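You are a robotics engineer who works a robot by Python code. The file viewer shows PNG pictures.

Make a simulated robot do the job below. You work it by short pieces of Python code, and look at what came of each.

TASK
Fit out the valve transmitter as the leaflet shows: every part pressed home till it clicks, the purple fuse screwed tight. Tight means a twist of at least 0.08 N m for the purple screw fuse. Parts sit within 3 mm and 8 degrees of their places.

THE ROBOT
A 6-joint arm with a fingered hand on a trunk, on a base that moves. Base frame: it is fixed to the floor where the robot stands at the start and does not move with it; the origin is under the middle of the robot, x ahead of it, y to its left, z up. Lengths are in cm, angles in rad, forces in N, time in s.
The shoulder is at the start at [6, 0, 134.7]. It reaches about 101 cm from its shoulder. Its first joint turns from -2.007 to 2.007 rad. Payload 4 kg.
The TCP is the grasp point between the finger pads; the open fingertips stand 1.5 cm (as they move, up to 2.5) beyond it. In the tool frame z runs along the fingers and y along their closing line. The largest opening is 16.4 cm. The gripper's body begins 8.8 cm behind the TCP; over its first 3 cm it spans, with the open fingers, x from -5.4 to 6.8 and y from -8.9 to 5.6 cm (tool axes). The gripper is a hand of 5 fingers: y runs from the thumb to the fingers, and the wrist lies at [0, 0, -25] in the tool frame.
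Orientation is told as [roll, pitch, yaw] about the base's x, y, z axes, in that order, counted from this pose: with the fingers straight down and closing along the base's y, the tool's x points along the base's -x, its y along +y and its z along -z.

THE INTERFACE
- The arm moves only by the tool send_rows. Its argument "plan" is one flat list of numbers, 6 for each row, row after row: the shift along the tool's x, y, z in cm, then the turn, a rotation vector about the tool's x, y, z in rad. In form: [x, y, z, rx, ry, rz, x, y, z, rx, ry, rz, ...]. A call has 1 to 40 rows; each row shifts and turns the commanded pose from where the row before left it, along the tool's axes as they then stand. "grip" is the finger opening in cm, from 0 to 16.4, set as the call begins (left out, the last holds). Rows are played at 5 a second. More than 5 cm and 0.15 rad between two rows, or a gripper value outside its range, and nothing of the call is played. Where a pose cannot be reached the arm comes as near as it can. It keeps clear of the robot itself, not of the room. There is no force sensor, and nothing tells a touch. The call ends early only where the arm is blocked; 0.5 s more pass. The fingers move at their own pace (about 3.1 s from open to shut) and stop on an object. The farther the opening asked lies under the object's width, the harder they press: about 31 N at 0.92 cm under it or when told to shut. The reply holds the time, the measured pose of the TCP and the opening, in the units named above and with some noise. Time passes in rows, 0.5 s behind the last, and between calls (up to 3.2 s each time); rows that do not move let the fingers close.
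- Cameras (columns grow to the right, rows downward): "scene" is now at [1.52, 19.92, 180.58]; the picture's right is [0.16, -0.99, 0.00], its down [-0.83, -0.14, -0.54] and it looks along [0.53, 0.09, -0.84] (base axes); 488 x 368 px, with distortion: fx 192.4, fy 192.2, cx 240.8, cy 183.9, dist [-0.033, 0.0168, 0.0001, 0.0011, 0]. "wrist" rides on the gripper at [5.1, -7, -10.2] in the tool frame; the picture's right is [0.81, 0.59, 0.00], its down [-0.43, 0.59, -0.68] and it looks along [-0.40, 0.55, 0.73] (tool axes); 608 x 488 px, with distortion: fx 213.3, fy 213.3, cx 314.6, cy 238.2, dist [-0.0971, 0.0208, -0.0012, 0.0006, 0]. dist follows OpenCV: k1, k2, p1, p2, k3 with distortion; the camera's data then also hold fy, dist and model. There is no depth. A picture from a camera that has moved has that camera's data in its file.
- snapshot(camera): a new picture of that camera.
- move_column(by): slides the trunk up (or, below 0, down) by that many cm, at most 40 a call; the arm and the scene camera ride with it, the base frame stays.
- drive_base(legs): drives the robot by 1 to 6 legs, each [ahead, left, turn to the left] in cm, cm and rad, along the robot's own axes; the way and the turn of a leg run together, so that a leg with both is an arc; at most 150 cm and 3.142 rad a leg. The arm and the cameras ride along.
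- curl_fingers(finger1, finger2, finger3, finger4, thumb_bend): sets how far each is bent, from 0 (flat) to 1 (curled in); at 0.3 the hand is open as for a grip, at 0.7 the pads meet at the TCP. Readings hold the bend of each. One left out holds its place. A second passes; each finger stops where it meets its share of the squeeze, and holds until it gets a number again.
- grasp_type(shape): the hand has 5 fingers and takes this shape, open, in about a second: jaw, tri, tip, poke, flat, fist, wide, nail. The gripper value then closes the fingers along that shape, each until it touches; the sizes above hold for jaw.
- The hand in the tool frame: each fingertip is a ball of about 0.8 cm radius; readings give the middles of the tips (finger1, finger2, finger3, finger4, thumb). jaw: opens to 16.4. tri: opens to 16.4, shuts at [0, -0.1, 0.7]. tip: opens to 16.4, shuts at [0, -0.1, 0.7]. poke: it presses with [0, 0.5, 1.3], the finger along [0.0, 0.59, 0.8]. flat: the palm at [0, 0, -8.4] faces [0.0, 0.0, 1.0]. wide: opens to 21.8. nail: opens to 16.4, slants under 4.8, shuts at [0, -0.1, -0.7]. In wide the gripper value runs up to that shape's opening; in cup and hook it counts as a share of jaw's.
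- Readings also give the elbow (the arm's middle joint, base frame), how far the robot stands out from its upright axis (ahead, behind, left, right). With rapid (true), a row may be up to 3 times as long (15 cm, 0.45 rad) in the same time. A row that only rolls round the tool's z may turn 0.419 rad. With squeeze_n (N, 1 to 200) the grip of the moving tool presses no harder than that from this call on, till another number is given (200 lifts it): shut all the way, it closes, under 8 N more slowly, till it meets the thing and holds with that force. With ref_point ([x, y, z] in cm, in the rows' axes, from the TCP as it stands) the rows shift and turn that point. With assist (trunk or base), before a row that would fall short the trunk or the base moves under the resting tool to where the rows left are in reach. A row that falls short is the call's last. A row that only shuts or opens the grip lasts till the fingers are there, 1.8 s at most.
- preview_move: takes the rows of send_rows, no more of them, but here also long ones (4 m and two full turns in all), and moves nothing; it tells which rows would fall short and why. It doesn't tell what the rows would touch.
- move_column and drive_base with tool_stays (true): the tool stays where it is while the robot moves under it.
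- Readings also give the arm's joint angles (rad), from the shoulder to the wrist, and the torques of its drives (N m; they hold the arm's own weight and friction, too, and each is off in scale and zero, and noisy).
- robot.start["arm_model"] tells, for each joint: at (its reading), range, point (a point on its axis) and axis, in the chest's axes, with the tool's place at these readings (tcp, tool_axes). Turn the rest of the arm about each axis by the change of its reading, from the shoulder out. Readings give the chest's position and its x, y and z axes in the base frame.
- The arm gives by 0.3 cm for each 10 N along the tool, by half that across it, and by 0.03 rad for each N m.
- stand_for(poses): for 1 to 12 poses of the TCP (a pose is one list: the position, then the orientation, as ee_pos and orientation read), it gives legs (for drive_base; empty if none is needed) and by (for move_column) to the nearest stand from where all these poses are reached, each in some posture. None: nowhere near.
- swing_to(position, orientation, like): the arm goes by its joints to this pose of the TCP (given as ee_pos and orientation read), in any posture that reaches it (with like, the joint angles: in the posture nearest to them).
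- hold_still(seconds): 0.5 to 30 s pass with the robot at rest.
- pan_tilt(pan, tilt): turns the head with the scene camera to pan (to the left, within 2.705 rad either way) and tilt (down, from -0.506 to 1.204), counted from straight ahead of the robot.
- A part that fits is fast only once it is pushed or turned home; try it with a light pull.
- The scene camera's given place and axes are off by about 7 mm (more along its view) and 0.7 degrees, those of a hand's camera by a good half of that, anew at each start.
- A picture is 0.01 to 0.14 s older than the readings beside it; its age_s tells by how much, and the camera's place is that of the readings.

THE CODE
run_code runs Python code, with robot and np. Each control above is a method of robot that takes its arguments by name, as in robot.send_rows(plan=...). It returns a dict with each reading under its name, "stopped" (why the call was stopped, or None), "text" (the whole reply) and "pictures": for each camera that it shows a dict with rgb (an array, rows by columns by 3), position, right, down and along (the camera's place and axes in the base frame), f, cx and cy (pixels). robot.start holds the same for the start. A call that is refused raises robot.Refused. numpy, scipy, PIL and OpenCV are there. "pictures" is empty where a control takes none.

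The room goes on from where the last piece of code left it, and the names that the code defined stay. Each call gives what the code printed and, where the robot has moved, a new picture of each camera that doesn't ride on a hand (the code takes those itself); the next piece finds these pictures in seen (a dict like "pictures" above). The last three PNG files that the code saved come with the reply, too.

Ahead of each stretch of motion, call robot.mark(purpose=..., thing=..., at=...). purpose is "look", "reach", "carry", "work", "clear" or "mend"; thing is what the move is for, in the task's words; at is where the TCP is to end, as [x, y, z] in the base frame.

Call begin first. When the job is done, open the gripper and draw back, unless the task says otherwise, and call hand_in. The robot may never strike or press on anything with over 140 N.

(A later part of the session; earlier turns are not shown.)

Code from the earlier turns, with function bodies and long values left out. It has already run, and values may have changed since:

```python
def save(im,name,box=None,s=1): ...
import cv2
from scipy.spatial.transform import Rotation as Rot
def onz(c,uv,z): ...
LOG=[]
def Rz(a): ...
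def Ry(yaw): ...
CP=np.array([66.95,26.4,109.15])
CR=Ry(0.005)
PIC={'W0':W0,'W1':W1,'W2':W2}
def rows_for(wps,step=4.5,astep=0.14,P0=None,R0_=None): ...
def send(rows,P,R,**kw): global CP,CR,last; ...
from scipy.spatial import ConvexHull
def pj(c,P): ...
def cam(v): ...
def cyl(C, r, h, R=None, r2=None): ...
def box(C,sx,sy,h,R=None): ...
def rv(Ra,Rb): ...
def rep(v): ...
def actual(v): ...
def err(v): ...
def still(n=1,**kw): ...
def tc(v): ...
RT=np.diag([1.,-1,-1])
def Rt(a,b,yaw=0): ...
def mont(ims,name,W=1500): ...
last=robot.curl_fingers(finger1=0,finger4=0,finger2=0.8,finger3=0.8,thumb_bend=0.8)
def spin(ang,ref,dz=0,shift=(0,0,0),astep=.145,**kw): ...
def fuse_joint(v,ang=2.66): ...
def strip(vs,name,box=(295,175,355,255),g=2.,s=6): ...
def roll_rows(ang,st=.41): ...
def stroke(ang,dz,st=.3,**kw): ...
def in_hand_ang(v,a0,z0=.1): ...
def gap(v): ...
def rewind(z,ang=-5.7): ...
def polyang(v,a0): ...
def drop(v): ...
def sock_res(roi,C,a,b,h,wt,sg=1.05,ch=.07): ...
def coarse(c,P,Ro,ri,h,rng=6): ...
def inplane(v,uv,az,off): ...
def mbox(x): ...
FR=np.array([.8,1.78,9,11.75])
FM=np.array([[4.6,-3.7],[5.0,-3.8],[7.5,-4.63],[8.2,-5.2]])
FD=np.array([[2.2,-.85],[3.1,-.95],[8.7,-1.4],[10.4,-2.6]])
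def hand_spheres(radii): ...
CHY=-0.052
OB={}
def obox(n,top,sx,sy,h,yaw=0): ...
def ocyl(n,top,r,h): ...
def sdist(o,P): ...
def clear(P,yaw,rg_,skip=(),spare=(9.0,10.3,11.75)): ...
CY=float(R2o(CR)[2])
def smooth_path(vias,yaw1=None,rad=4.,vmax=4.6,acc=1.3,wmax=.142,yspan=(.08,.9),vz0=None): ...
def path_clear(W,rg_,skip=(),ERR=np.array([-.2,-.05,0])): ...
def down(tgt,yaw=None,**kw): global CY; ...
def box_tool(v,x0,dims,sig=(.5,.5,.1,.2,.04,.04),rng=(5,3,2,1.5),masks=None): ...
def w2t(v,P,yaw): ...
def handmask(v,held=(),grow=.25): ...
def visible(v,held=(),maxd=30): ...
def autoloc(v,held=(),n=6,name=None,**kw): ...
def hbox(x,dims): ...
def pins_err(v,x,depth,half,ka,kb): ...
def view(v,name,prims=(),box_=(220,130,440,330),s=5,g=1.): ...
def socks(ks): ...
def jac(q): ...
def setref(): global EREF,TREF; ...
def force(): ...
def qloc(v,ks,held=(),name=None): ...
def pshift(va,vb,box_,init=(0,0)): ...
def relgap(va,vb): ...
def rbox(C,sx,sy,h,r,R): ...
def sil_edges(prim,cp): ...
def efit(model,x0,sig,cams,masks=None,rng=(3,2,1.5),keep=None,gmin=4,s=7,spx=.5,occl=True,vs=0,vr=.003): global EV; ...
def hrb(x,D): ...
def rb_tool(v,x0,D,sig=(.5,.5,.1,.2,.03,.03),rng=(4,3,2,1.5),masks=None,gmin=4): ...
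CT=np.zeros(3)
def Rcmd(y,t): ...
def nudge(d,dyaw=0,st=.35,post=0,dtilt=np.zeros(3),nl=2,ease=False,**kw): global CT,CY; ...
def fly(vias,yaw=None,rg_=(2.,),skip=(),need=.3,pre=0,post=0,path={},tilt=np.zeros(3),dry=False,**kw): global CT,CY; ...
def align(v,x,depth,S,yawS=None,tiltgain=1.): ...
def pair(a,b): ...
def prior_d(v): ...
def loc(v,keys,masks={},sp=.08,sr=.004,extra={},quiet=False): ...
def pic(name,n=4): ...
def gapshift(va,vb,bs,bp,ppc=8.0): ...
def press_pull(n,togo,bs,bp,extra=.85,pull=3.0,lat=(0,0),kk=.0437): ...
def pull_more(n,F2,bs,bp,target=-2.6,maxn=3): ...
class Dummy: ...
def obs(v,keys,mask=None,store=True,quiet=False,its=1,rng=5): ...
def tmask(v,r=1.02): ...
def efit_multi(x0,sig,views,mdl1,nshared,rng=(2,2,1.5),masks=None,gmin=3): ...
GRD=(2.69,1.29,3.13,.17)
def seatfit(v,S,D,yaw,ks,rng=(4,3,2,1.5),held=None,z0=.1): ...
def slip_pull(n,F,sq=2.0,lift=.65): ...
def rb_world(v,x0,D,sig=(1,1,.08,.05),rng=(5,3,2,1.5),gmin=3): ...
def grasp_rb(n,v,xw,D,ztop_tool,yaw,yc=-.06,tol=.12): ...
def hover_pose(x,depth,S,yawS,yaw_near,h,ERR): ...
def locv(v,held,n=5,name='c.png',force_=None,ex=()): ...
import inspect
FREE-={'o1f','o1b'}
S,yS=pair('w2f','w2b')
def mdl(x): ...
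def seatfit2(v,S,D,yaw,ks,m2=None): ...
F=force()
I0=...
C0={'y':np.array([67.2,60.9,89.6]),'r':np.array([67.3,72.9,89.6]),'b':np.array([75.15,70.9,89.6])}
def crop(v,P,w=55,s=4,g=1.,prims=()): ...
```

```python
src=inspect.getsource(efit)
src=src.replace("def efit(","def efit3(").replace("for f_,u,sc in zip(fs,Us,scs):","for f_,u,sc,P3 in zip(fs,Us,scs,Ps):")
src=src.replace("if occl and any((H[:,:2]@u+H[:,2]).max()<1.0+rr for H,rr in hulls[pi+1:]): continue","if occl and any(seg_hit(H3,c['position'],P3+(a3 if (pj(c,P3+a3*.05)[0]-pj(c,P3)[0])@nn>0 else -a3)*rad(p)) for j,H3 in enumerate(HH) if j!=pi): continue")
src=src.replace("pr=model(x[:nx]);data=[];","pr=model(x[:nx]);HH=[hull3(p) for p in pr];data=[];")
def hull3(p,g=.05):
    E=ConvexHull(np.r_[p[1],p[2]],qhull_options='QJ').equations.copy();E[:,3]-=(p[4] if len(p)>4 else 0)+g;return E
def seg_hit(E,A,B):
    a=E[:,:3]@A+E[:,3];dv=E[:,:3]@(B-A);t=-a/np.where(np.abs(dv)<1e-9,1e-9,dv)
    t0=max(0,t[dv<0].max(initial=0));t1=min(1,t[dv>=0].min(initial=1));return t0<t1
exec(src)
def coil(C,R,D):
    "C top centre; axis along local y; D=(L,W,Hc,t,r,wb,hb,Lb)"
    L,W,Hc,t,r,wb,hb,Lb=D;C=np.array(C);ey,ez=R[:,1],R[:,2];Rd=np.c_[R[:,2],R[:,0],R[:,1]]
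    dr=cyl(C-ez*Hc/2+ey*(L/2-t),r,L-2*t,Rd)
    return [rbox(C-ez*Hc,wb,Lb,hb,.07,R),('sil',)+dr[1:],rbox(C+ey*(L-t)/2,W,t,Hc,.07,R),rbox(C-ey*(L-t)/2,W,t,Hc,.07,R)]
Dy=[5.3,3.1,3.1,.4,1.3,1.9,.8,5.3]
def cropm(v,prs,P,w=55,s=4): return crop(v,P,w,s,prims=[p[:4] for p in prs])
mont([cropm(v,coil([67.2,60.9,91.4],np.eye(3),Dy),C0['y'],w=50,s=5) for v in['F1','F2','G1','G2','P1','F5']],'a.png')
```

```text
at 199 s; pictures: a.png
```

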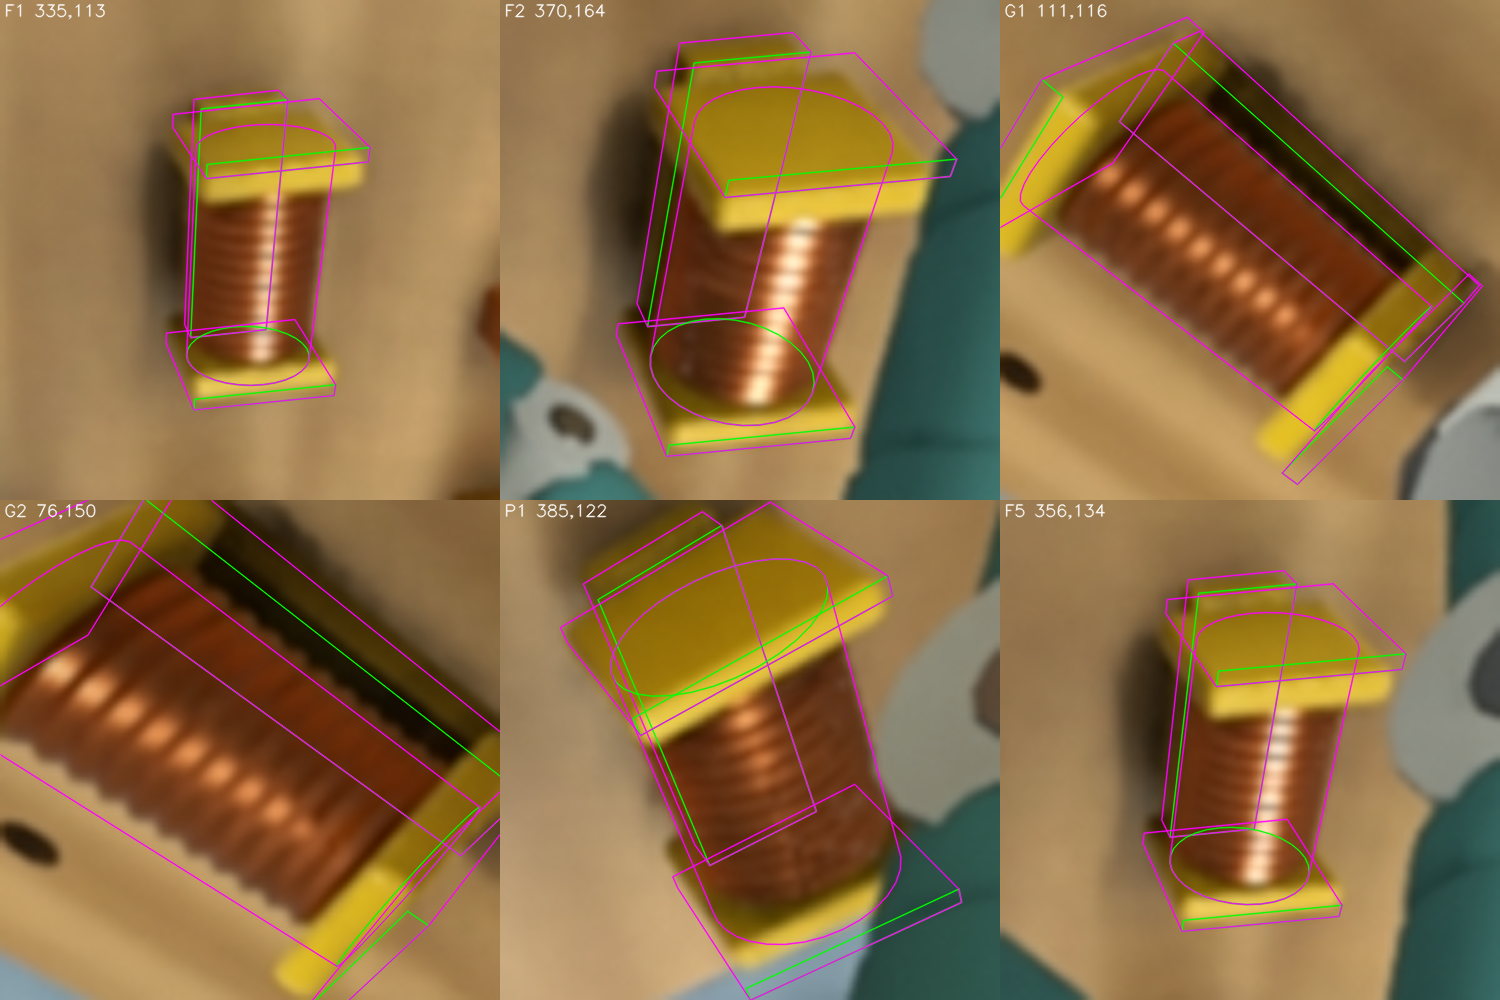

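```python
vs_=['F1','F2','G1','G2','P1','F5'];ms=[handmask(v,grow=.1).astype(float) for v in vs_]
x0=[67.2,60.95,91.4,0, 4.7,2.95,2.95,.42,1.27,1.9,.9,5.2]
keepc=lambda pi,e:not(pi==1 and e[0]==e[2])
xy_,e,I=efit3(lambda x:coil(x[:3],Rz(x[3]),x[4:]),x0,[.3,.3,.3,.03,.3,.3,.3,.1,.2,.3,.3,.4],[cam(v) for v in vs_],masks=ms,rng=(4,3,2,1.5,1.5),keep=keepc,vs=.12,s=5)
print(xy_,e);print(EV);mont(I,'a.png')
```

```text
[67.256 60.932 91.229  0.009  4.68   2.861  3.045  0.527  1.298  1.77   0.816  5.137] (0.22, 1153)
[[-0.    -0.    -0.001 -0.002  0.046 -0.076]
 [-0.002 -0.001 -0.001  0.012 -0.037 -0.071]
 [-0.     0.     0.001 -0.079  0.136  0.103]
 [-0.001 -0.001  0.002  0.008  0.065  0.092]
 [-0.    -0.001  0.     0.024 -0.151  0.006]
 [-0.001 -0.    -0.     0.026 -0.056 -0.026]]
at 199 s; pictures: a.png
```

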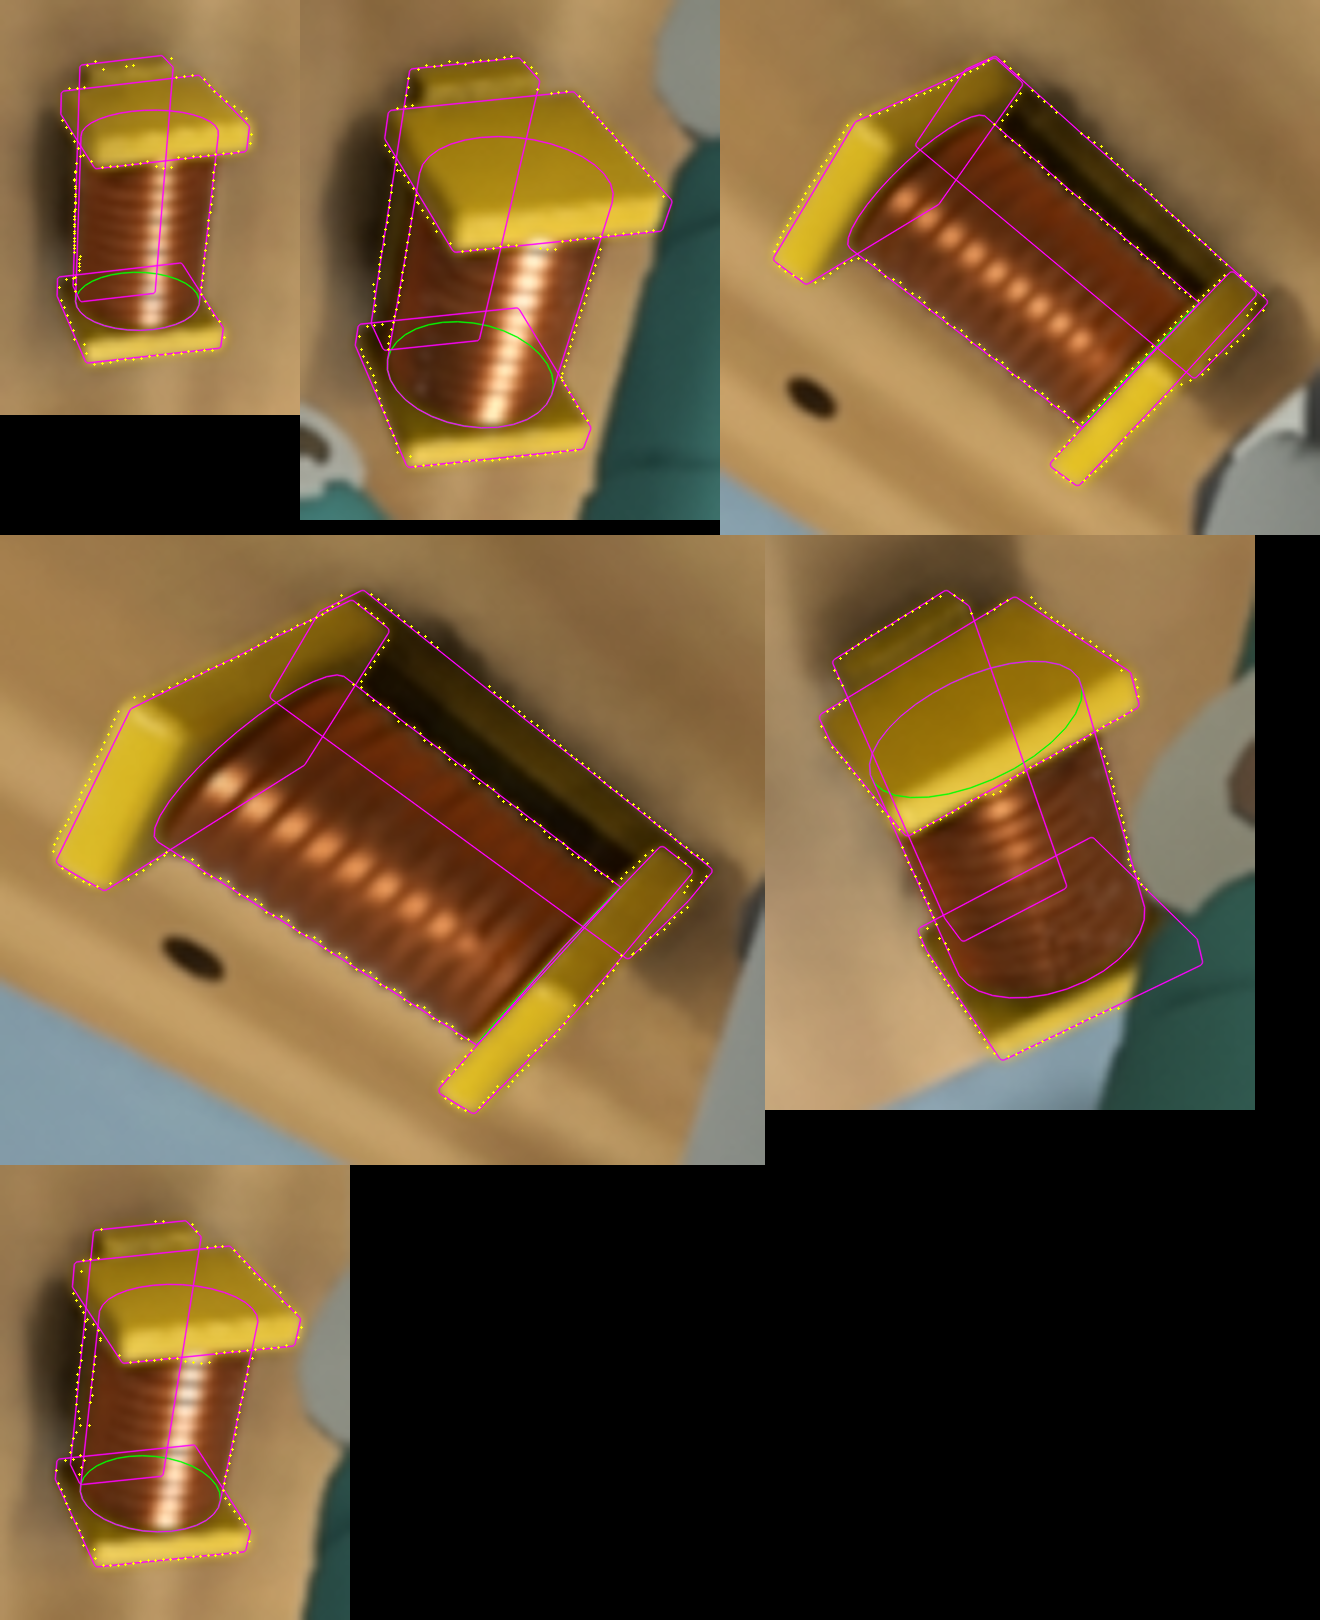

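```python
DC={'y':xy_[4:].copy()};XC={'y':xy_[:4].copy()};Is=[]
for k,vs_,x0,sp in[('r',['Q1','Q2','L3','Q3'],[67.3,73.1,91.23,0],5.15),('b',['F1','L3','O1','O2'],[75.15,70.9,91.23,0],6.76)]:
    D0=DC['y'].copy();D0[0]+=sp-3.61;D0[7]+=sp-3.61
    ms=[handmask(v,grow=.1).astype(float) for v in vs_]
    x,e,I=efit3(lambda x:coil(x[:3],Rz(x[3]),x[4:]),np.r_[x0,D0],[.4,.4,.15,.03,.2,.1,.1,.03,.1,.1,.05,.2],[cam(v) for v in vs_],masks=ms,rng=(5,4,3,2,1.5,1.5),keep=keepc,vs=.12,s=4)
    print(k,x,e);DC[k]=x[4:];XC[k]=x[:4];Is+=I
mont(Is,'a.png')
seenw={}
for P_,R_,r_ in LOG:
    if r_.get('shape')=='tri': seenw[round(r_['grip_width'],1)]=r_['fingertips']
for w_ in sorted(seenw): print(w_,seenw[w_])
print(FR,FM,FD)
```

```text
r [67.172 73.01  91.242  0.008  6.305  2.887  3.012  0.509  1.316  1.753  0.834  6.757] (0.1, 502)
b [75.185 70.969 91.199  0.004  7.757  2.886  3.011  0.527  1.327  1.763  0.815  8.243] (0.11, 358)
1.2 [[10.53, -3.41, -0.41], [0.78, 1.13, 0.67], [-0.69, 1.24, 0.66], [-10.56, -3.44, -0.41], [0.02, -1.59, 0.74]]
1.3 [[9.92, -3.25, -0.04], [0.73, 1.33, 0.61], [-0.73, 1.25, 0.59], [-9.91, -3.18, 0.03], [-0.04, -1.39, 0.57]]
1.4 [[10.55, -3.37, -0.43], [0.84, 1.3, 0.74], [-0.73, 1.26, 0.6], [-10.5, -3.27, -0.38], [-0.04, -1.45, 0.72]]
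1.5 [[8.83, -2.85, 0.42], [0.62, 1.05, 0.49], [-0.67, 1.05, 0.5], [-8.98, -2.85, 0.5], [-0.07, -1.28, 0.5]]
1.6 [[9.48, -3.08, 0.29], [0.61, 1.02, 0.49], [-0.56, 1.04, 0.45], [-8.88, -2.97, 0.45], [-0.01, -1.27, 0.46]]
1.8 [[10.91, -3.52, -0.72], [1.1, 1.48, 0.66], [-1.06, 1.45, 0.64], [-11.03, -3.44, -0.72], [0.02, -1.65, 0.66]]
1.9 [[9.5, -3.11, 0.33], [1.19, 1.35, 0.63], [-0.83, 1.46, 0.59], [-8.96, -2.8, 0.43], [-0.04, -1.72, 0.63]]
2.0 [[9.5, -3.11, 0.33], [1.2, 1.11, 0.64], [-0.8, 1.62, 0.67], [-8.96, -2.8, 0.43], [-0.04, -1.72, 0.63]]
2.1 [[8.97, -2.89, 0.54], [0.97, 1.4, 0.64], [-0.96, 1.42, 0.61], [-8.9, -2.92, 0.51], [-0.02, -1.81, 0.66]]
2.3 [[10.01, -3.12, -0.03], [1.02, 1.45, 0.59], [-0.97, 1.43, 0.59], [-8.89, -2.8, 0.56], [0.02, -1.84, 0.48]]
2.6 [[9.63, -3.07, 0.12], [1.07, 1.68, 0.58], [-1.05, 1.7, 0.59], [-10.17, -3.43, -0.15], [0.01, -2.0, 0.6]]
2.7 [[11.32, -3.73, -1.04], [1.27, 1.72, 0.61], [-1.21, 1.76, 0.66], [-11.32, -3.57, -1.04], [-0.01, -2.11, 0.5]]
2.9 [[11.18, -3.6, -1.08], [1.29, 1.87, 0.76], [-1.24, 1.81, 0.7], [-11.12, -3.63, -0.93], [-0.05, -2.23, 0.56]]
3.0 [[11.3, -3.72, -1.09], [1.33, 1.87, 0.61], [-1.37, 1.87, 0.68], [-10.9, -3.5, -0.71], [0.0, -2.28, 0.57]]
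3.2 [[10.9, -3.51, -0.72], [1.36, 1.93, 0.66], [-1.45, 1.97, 0.57], [-11.36, -3.6, -1.06], [0.03, -2.46, 0.68]]
3.4 [[10.88, -3.49, -0.61], [1.44, 2.01, 0.72], [-1.42, 1.96, 0.61], [-10.53, -3.43, -0.53], [0.02, -2.4, 0.57]]
3.5 [[10.88, -3.49, -0.61], [1.44, 2.01, 0.72], [-1.46, 1.99, 0.6], [-10.93, -3.57, -0.73], [0.04, -2.59, 0.58]]
3.7 [[11.12, -3.52, -0.93], [1.49, 2.12, 0.56], [-1.48, 2.09, 0.59], [-11.22, -3.64, -1.14], [-0.04, -2.66, 0.64]]
3.8 [[10.9, -3.51, -0.72], [1.57, 2.2, 0.56], [-1.52, 2.16, 0.59], [-11.12, -3.63, -0.97], [-0.06, -2.72, 0.75]]
4.2 [[11.17, -3.64, -0.9], [1.7, 2.45, 0.74], [-1.65, 2.34, 0.72], [-11.31, -3.57, -1.1], [0.0, -2.86, 0.67]]
5.2 [[11.19, -3.57, -1.05], [1.76, 2.46, 0.62], [-1.78, 2.52, 0.54], [-11.22, -3.69, -0.96], [-0.04, -3.34, 0.61]]
[ 0.8   1.78  9.   11.75] [[ 4.6  -3.7 ]
 [ 5.   -3.8 ]
 [ 7.5  -4.63]
 [ 8.2  -5.2 ]] [[ 2.2  -0.85]
 [ 3.1  -0.95]
 [ 8.7  -1.4 ]
 [10.4  -2.6 ]]
at 199 s; pictures: a.png
```

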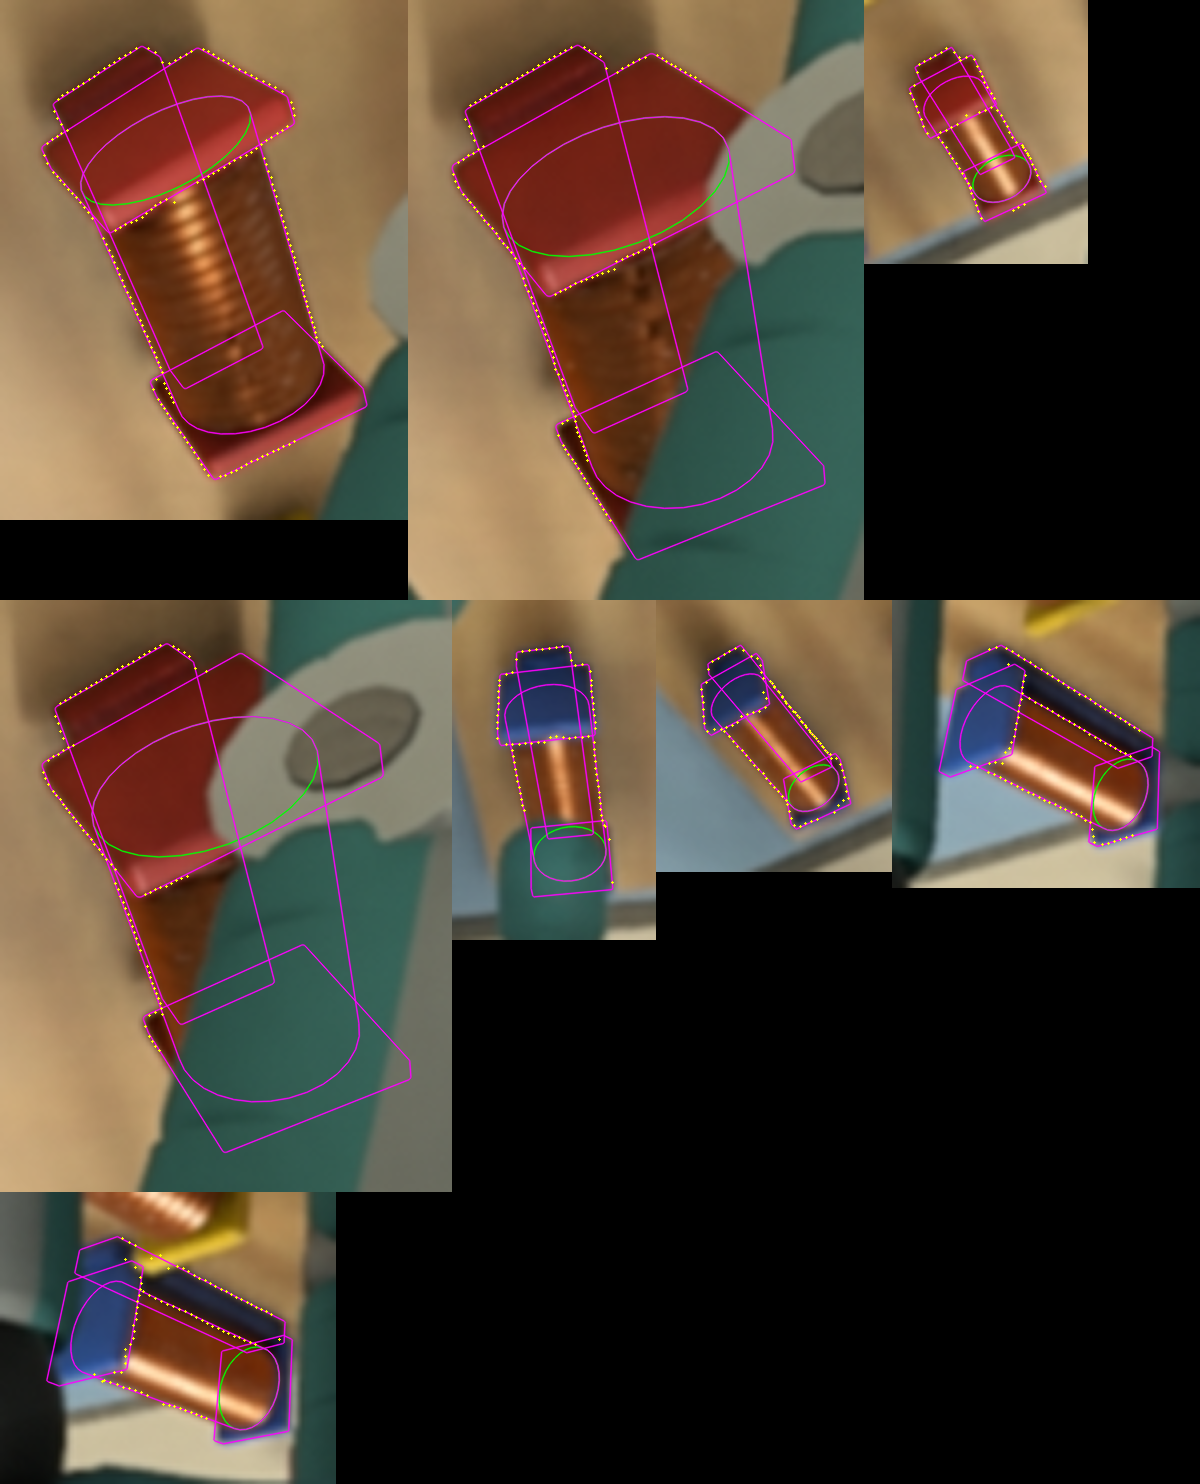

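```python
HELD=None;FREE-={'w2f','w2b'};S,_=pair('w2f','w2b');obox('p_w2',S+[0,0,3.25],2.7,1.3,3.25,CHY)
for k in 'ryb':
    D=DC[k];D[1:7]=[2.88,3.02,.52,1.31,1.76,.82];obox(k+'coil',XC[k][:3],2.9,D[0],3.85,0)
OB0=dict(OB)
for k in 'ryb':
    S,yS=pair(k+'1',k+'2');print(k,S,yS-np.pi/2)
    for yaw in(-np.pi/2,np.pi/2):
        R=Ry(yaw);P=XC[k][:3]-R@[0,-.22,-.95];print('  pick',round(yaw,2),clear(P,yaw,(2.34,3.1),skip=[k+'coil','lboard']),end=' ')
        R=Ry(yaw+CHY);P=S+[0,0,3.85]-R@[0,-.22,-.95];print('place',clear(P,yaw+CHY,(2.34,),skip=[]),clear(P+[0,0,.3],yaw+CHY,(2.8,),skip=[]))
    del OB[k+'coil'];obox('p_'+k,S+[0,0,3.85],2.9,DC[k][0],3.85,CHY)
OB.clear();OB.update(OB0)
print(clear(CP+[-.2,-.2,0],CY,(1.9,),skip=['p_w2']))
```

```text
r [70.832 41.444 92.99 ] -0.046650709684672
  pick -1.57 (0.56, 'ycoil') place (-0.16, 'trafo') (-0.2, 'trafo')
  pick 1.57 (0.39, 'ycoil') place (-0.46, 'trafo') (-0.54, 'trafo')
y [70.299 30.937 92.913] -0.04846900177706326
  pick -1.57 (0.07, 'chassis') place (0.05, 'p_r') (0.08, 'p_r')
  pick 1.57 (0.43, 'chassis') place (0.01, 'trafo') (0.01, 'trafo')
b [69.752 19.467 92.903] -0.05018833237365672
  pick -1.57 (10.51, 'chassis') place (0.29, 'p_y') (0.29, 'p_y')
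  pick 1.57 (10.86, 'chassis') place (0.38, 'p_y') (0.38, 'p_y')
(0.4, 'p_w1')
at 199 s; pictures: none, as the robot has not moved
```

```python
def ob2prim(n):
    o=OB[n]
    return box(o[1]+[0,0,o[2][2]],2*o[2][0],2*o[2][1],2*o[2][2],Rz(o[3])) if o[0]=='box' else cyl(o[1]+[0,0,o[2][1]],o[2][0],2*o[2][1])
L=[]
for v in PIC:
    c=cam(v);dd=np.array([76,43,97])-c['position'];n=np.linalg.norm(dd)
    if n<32 and dd@c['along']>.5*n:
        uv=pj(c,np.array([76,43,97]))[0]
        if 10<uv[0]<600 and 10<uv[1]<370 and handmask(v)[int(uv[1]),int(uv[0])]: L.append((v,round(n)))
print(L)
mont([crop('Q4',np.array([65,48,91.7]),w=110,s=3,prims=[ob2prim('chassis')])]+[crop(v,np.array([77,43,96]),w=70,s=4,g=1.6,prims=[ob2prim('trafo')]) for v in ['L1','L2','L3']],'a.png')
for tl in(0,.06,.1,.14):
  for order in('ryb','yrb'):
    out=[]
    for k in order:
        S,yS=pair(k+'1',k+'2');yaw=-np.pi/2
        R=Rcmd(yaw,[0,-tl,0]);P=XC[k][:3]-[0,0,1.51]-R@[0,-.22,.56];a=clear(P,R,(2.34,3.1),skip=[k+'coil','lboard'])
        R=Rz(CHY)@R;P=S+[0,0,2.34]-R@[0,-.22,.56];out+=[k,a,clear(P,R,(2.34,)),clear(P+[0,0,.3],R,(2.75,))]
        del OB[k+'coil'];obox('p_'+k,S+[0,0,3.85],2.9,DC[k][0],3.85,CHY)
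    OB.clear();OB.update(OB0);print(tl,out)
```

```text
[('L1', 28), ('L2', 24)]
0 ['r', (0.56, 'ycoil'), (-0.16, 'trafo'), (-0.18, 'trafo'), 'y', (0.07, 'chassis'), (0.05, 'p_r'), (0.08, 'p_r'), 'b', (10.51, 'chassis'), (0.29, 'p_y'), (0.29, 'p_y')]
0 ['y', (0.07, 'chassis'), (1.27, 'p_w1'), (1.3, 'p_w1'), 'r', (1.81, 'bcoil'), (-0.16, 'trafo'), (-0.18, 'trafo'), 'b', (10.51, 'chassis'), (0.29, 'p_y'), (0.29, 'p_y')]
0.06 ['r', (0.64, 'ycoil'), (0.07, 'trafo'), (0.01, 'trafo'), 'y', (0.07, 'chassis'), (0.14, 'p_r'), (0.15, 'p_r'), 'b', (10.5, 'chassis'), (0.28, 'p_y'), (0.28, 'p_y')]
0.06 ['y', (0.07, 'chassis'), (1.14, 'p_w1'), (1.23, 'p_w1'), 'r', (2.05, 'bcoil'), (0.07, 'trafo'), (0.01, 'trafo'), 'b', (10.5, 'chassis'), (0.28, 'p_y'), (0.28, 'p_y')]
0.1 ['r', (0.69, 'ycoil'), (0.23, 'trafo'), (0.15, 'trafo'), 'y', (0.06, 'chassis'), (0.15, 'p_r'), (0.15, 'p_r'), 'b', (10.5, 'chassis'), (0.27, 'p_y'), (0.27, 'p_y')]
0.1 ['y', (0.06, 'chassis'), (1.06, 'p_w1'), (1.14, 'p_w1'), 'r', (2.19, 'bcoil'), (0.18, 'p_y'), (0.15, 'trafo'), 'b', (10.5, 'chassis'), (0.27, 'p_y'), (0.27, 'p_y')]
0.14 ['r', (0.72, 'ycoil'), (0.38, 'trafo'), (0.3, 'trafo'), 'y', (0.06, 'chassis'), (0.13, 'p_r'), (0.13, 'p_r'), 'b', (10.5, 'chassis'), (0.25, 'p_y'), (0.25, 'p_y')]
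0.14 ['y', (0.06, 'chassis'), (0.97, 'p_w1'), (1.06, 'p_w1'), 'r', (2.33, 'bcoil'), (0.16, 'p_y'), (0.16, 'p_y'), 'b', (10.5, 'chassis'), (0.25, 'p_y'), (0.25, 'p_y')]
at 199 s; pictures: a.png
```

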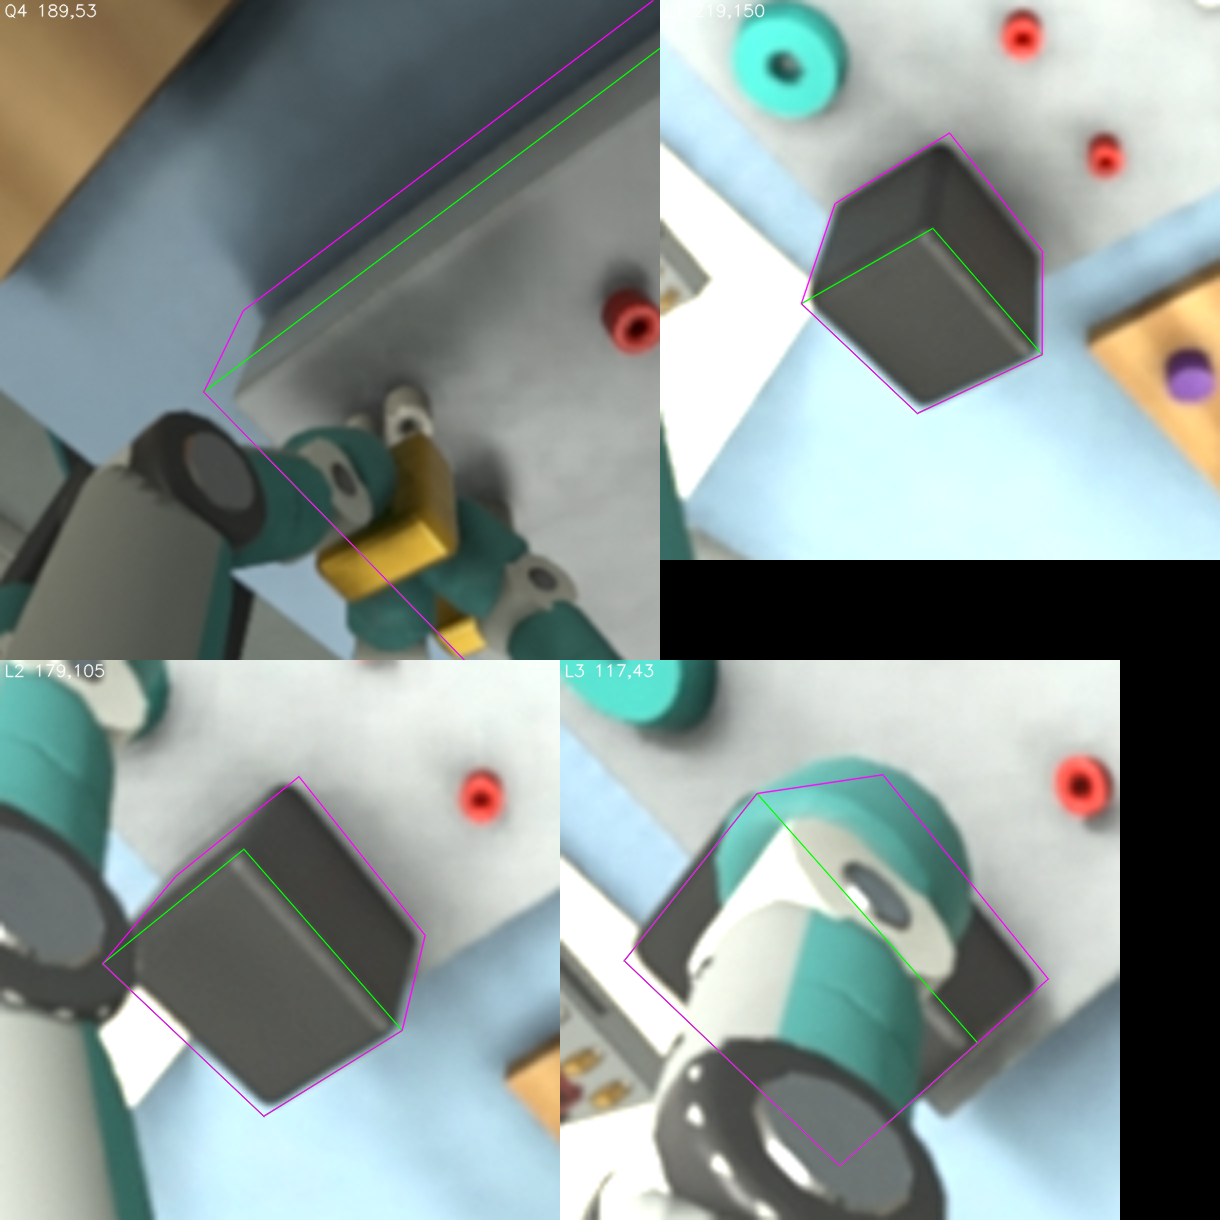

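```python
print(onz(cam('Q4'),(268,186.3),91.7),onz(cam('Q4'),(409,92),91.7))
obox('chassis',[70.28,26.8,91.7],20.4,42.0,6,CHY);obox('trafo',[78.03,43.4,97.45],5.25,6.0,5.8,CHY)
def coilx(C,R,D): return coil(C,R@Rz(np.pi/2),D)
def hc(x,D): return coilx(x[:3],Rt(x[4],x[5],x[3]),D)
def w2tR(v,P,Rw):
    p,R=actual(v);Rp=R.T@Rw;ax=np.cross(RT[:,2],Rp[:,2]);s_=np.linalg.norm(ax);ax=ax/max(s_,1e-9)*np.arcsin(s_)
    M=(Rot.from_rotvec(ax).as_matrix()@RT).T@Rp;a=np.arctan2(M[1,0],M[0,0]);return np.r_[R.T@(np.array(P)-p),(a+np.pi/2)%np.pi-np.pi/2,ax[0],ax[1]]
def hmask(v,g=.03): return handmask(v,grow=g).astype(float)*tmask(v,1.05)
def coil_world(v,k,rng=(5,3,2,1.5)):
    x,e,I=efit3(lambda x:coil(x[:3],Rz(x[3]),DC[k]),XC[k],[.5,.5,.15,.02],[cam(v)],masks=[hmask(v)],rng=rng,keep=keepc,s=5);print(v,'world',x,e);return x,I
def coil_tool(v,x0,k,sig=(.3,.3,.3,.05,.08,.05),rng=(4,3,2,1.5)):
    x,e,I=efit3(lambda x:hc(x,DC[k]),x0,sig,[tc(v)],masks=[hmask(v)],rng=rng,keep=keepc,s=5);print(v,'in hand',x,e);return x,I
def goto(tgt,yaw,tilt,**kw):
    "short smooth straight move with tilt, no clearance check"
    global CY,CT
    W=smooth_path([tgt],yaw,vmax=2.,acc=.8);n=len(W)
    rows,P,R=rows_for([(p,Rcmd(y,CT+(tilt-CT)*min(1,(i+1)/max(1,n//2))),4.99) for i,(p,y) in enumerate(W)],astep=.1499);r=send(rows,P,R,**kw);CY=W[-1][1];CT=np.array(tilt,float);return r
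TL=np.array([0,-.1,0]);Rg=Rcmd(-np.pi/2,TL);Pg=XC['r'][:3]-[0,0,1.51]-Rg@[0,-.22,.56];print(Pg)
vias=[CP+[0,0,4.2],[65,58,101],Pg+[0,-1,6.5],Pg+[0,0,4.3]]
fly(vias,-np.pi/2,rg_=(1.95,),skip=['p_w2'],tilt=TL,dry=True,path=dict(yspan=(.15,.9)));
```

```text
[61.749 48.118 91.7  ] [73.423 47.29  91.7  ]
[67.335 73.01  90.311]
rows 18 clearance (0.88, 'p_w1', 0)
at 199 s; pictures: none, as the robot has not moved
```

```python
robot.mark(purpose='clear',thing='gold box',at=[float(a) for a in CP+[0,0,4.2]])
still(1,grip=2.3,squeeze_n=200);pic('Q9')
robot.mark(purpose='reach',thing='red coil',at=[float(a) for a in Pg])
fly(vias,-np.pi/2,rg_=(1.95,),skip=['p_w2'],tilt=TL,path=dict(yspan=(.15,.9)))
pic('R1');xw,I=coil_world('R1','r');mont(I,'a.png');save(PIC['R1']['rgb'],'b.png',None,2)
S,_=pair('w2f','w2b');x9,I=seatfit2('Q9',S,GRD,CHY,['r1','r2']);mont(I,'c.png')
```

```text
t 200.5 cmd [64.604 45.3   95.726] err [-0.094 -0.14   0.094] rot err [-0.005 -0.001 -0.004] grip 2.3 
rows 18 clearance (0.88, 'p_w1', 0)
t 204.5 cmd [67.335 73.01  94.611] err [-0.035 -0.03   0.079] rot err [-0.002  0.006 -0.007] grip 2.3 
R1 world [67.307 72.972 91.1    0.01 ] (0.18, 188)
Q9 foot [0.014 0.006 0.119] yaw 0.0 tilt [-0.025  0.032] (0.18, 69) hand z 95.76
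at 205 s; pictures: scene, a.png, b.png, c.png
```

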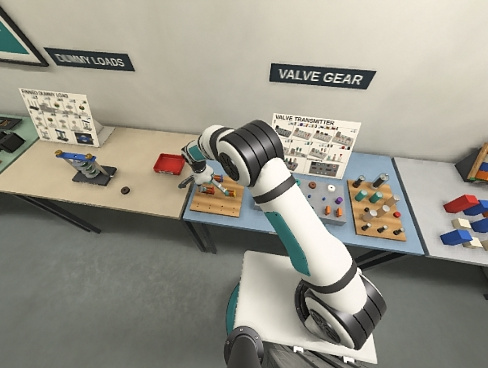

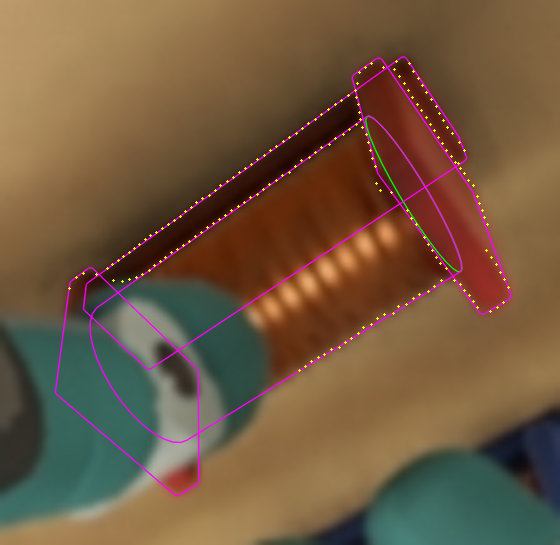

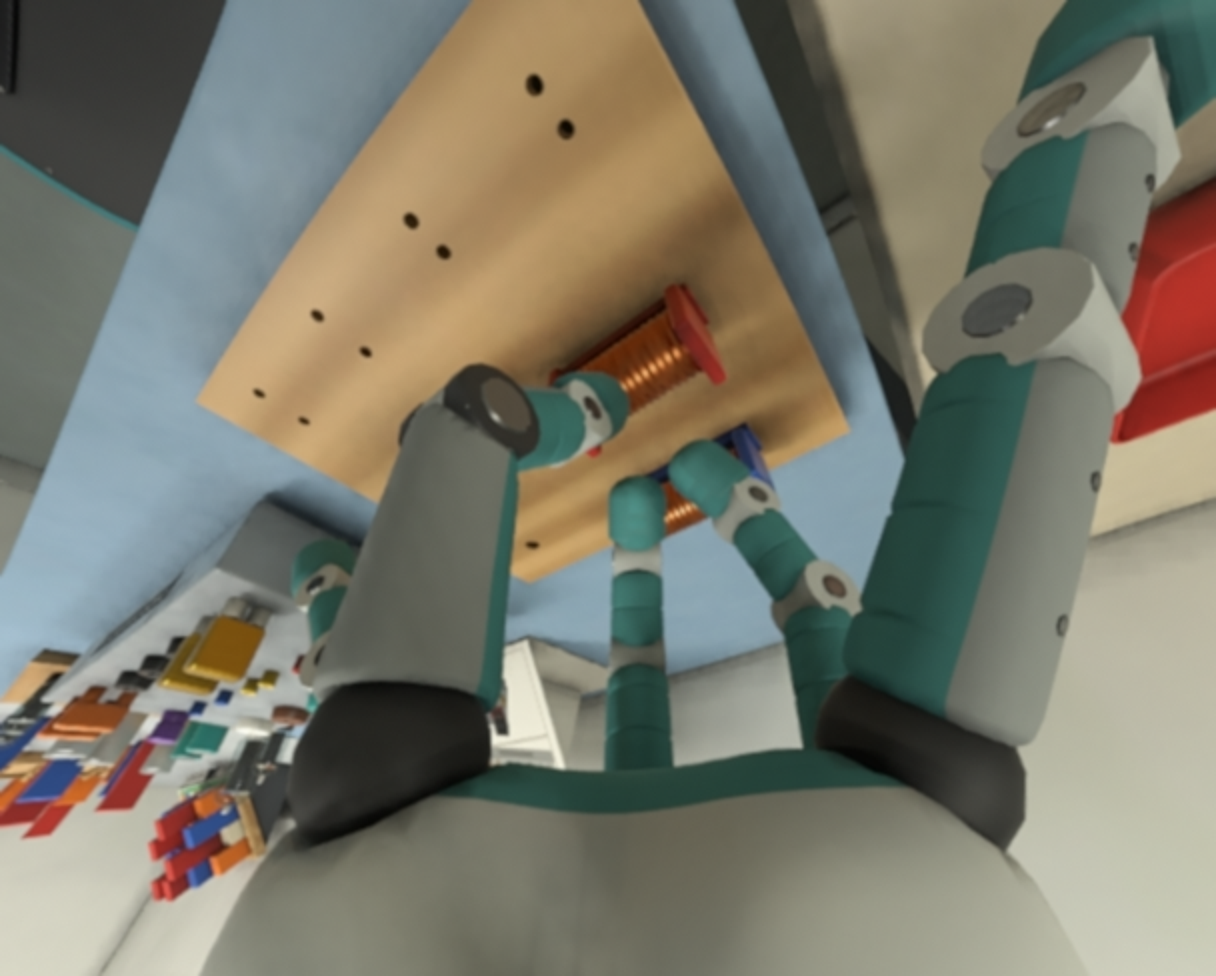

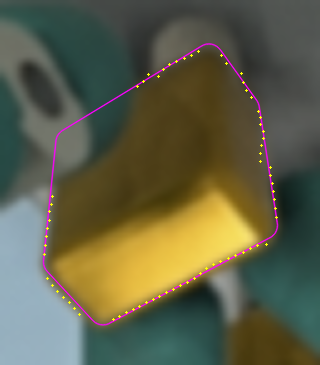

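```python
def coil_down(n,k,xw,yaw,TL,grip=4.6):
    v=n+'1';R=Rcmd(yaw,TL);tgt=np.r_[xw[:2],(xw[2]+91.22)/2-1.51]-R@[0,-.22,.56];p,Ra=actual(v);ye=rv(Ra,CR)[2]
    goto(tgt-err(v),yaw-ye,TL,grip=grip);pic(n+'2')
    x2,I=coil_tool(n+'2',w2tR(n+'2',xw[:3],Rz(xw[3]+np.pi/2)),k,sig=(.4,.4,.2,.03,.01,.01));ax=x2[:3]-Rt(x2[4],x2[5],x2[3])[:,2]*1.51;print('drum axis in tool',ax,last['fingertips']);return x2,ax,I
x2,ax,I=coil_down('R','r',xw,-np.pi/2+.008,TL);mont(I,'a.png')
```

```text
t 205.8 cmd [67.489 73.033 90.121] err [-0.059 -0.023  0.069] rot err [-0.002 -0.001 -0.003] grip 4.54 
R2 in hand [-0.056 -0.12  -0.999 -0.001  0.1    0.015] (0.22, 217)
drum axis in tool [-0.032 -0.27   0.503] [[11.33, -3.72, -1.15], [1.78, 2.53, 0.68], [-1.76, 2.54, 0.7], [-11.26, -3.71, -1.17], [0.02, -3.04, 0.63]]
at 206 s; pictures: scene, a.png
```

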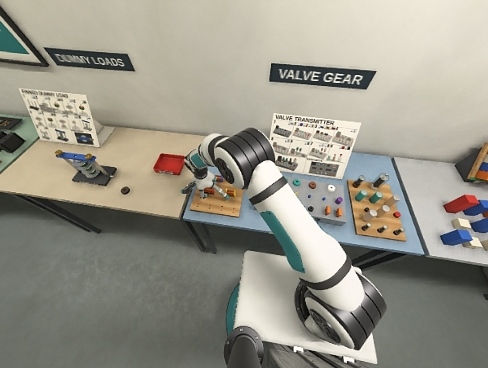

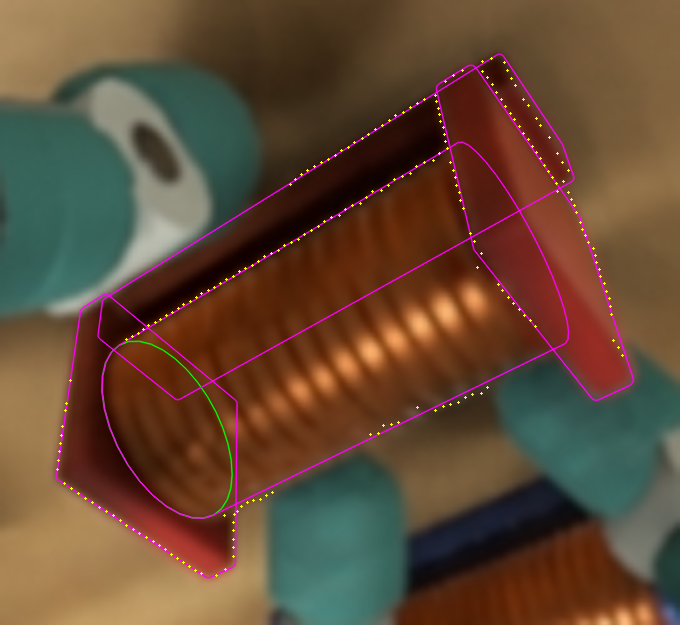

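```python
r=still(3,grip=0,squeeze_n=200);print(r['fingertips']);pic('R3');x3,I=coil_tool('R3',x2,'r',sig=(.2,.2,.2,.05,.1,.03));mont(I,'a.png')
print(x3[:3]-Rt(x3[4],x3[5],x3[3])[:,2]*1.51)
```

```text
t 207.5 cmd [67.489 73.033 90.121] err [-0.029 -0.043 -0.091] rot err [-0.002  0.001 -0.003] grip 2.66 
[[10.3, -3.4, -0.27], [1.0, 1.52, 0.45], [-0.9, 1.48, 0.46], [-10.31, -3.38, -0.31], [-0.05, -1.72, 0.53]]
R3 in hand [-0.123 -0.122 -0.964 -0.013  0.089  0.023] (0.28, 117)
[-0.088 -0.255  0.539]
at 208 s; pictures: scene, a.png
```

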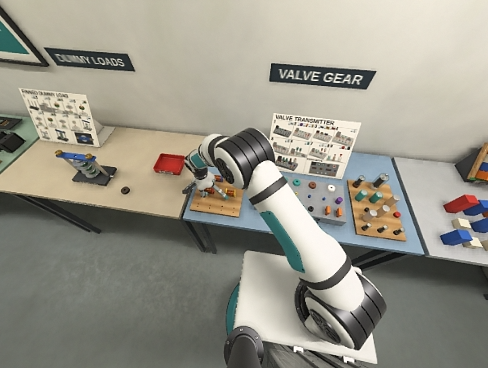

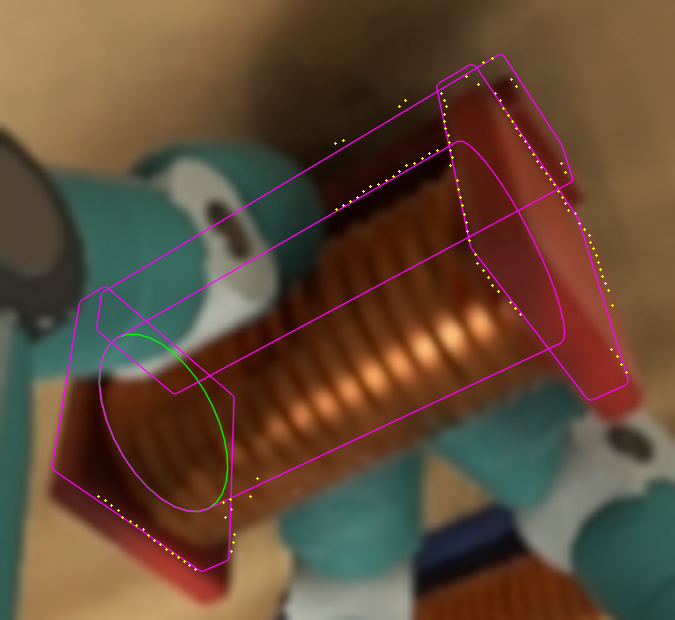

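```python
Is=[]
for dx in([0,.3,0],[0,.15,-.3]):
    x3,I=coil_tool('R3',x2+np.r_[dx,0,0,0],'r',sig=(.3,.3,.4,.05,.1,.03),rng=(6,4,3,2,1.5));Is+=I
    print(x3[:3]-Rt(x3[4],x3[5],x3[3])[:,2]*1.51)
mont(Is,'a.png');print(last['text']);rep('R2');rep('R3')
save(np.hstack([PIC[v]['rgb'][20:330,180:480] for v in('R2','R3')]),'b.png',None,2.5)
```

```text
R3 in hand [-0.041 -0.143 -1.468  0.009  0.034  0.005] (0.27, 154)
[-0.033 -0.194  0.041]
R3 in hand [-0.041 -0.154 -1.475  0.007  0.033  0.007] (0.29, 154)
[-0.03  -0.204  0.034]
clock: 207.5
ee_pos: [67.46, 72.99, 90.03]
orientation: [0.099, -0.003, -1.56]
grip_width: 2.66
shape: tri
bend: [0.14, 0.66, 0.66, 0.15, 0.63]
fingertips: [[10.3, -3.4, -0.27], [1.0, 1.52, 0.45], [-0.9, 1.48, 0.46], [-10.31, -3.38, -0.31], [-0.05, -1.72, 0.53]]
joint angles: [-0.836, 0.988, 0.0, 1.429, -0.122, 0.66, 0.927]
joint torques: [0.68, -25.08, -0.65, -8.4, -0.14, -0.41, 0.22]
elbow: [45.1, 50.27, 143.04]
joints allow a turn about the tool's z of: [2.094, -3.84]
trunk travel left (down, up): [-79.5, 19.5]
robot x, y, heading: [17.98, 27.04, 0.004]
stands out: [55.0, 35.1, 57.4, 31.5]
chest position: [18.17, 27.17, 126.73]
chest axes: [[1.0, 0.0064, -0.0012], [-0.0064, 1.0, -0.0028], [0.0012, 0.0028, 1.0]]
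head pan, tilt: [0.166, 0.998]
R2 cam-cmd [-0.043 -0.166 -0.069] [-0.003 -0.003 -0.002] | ee-cam [-0.016  0.144  0.137] [ 0.001  0.002 -0.001] | fk-cam [-0.061 -0.083  0.205] [ 0.002  0.001 -0.003]
R3 cam-cmd [-0.205 -0.061  0.037] [-0.002 -0.001 -0.003] | ee-cam [ 0.176  0.018 -0.129] [ 0.     0.002 -0.001] | fk-cam [ 0.059 -0.166  0.107] [ 0.001  0.    -0.002]
at 208 s; pictures: a.png, b.png
```

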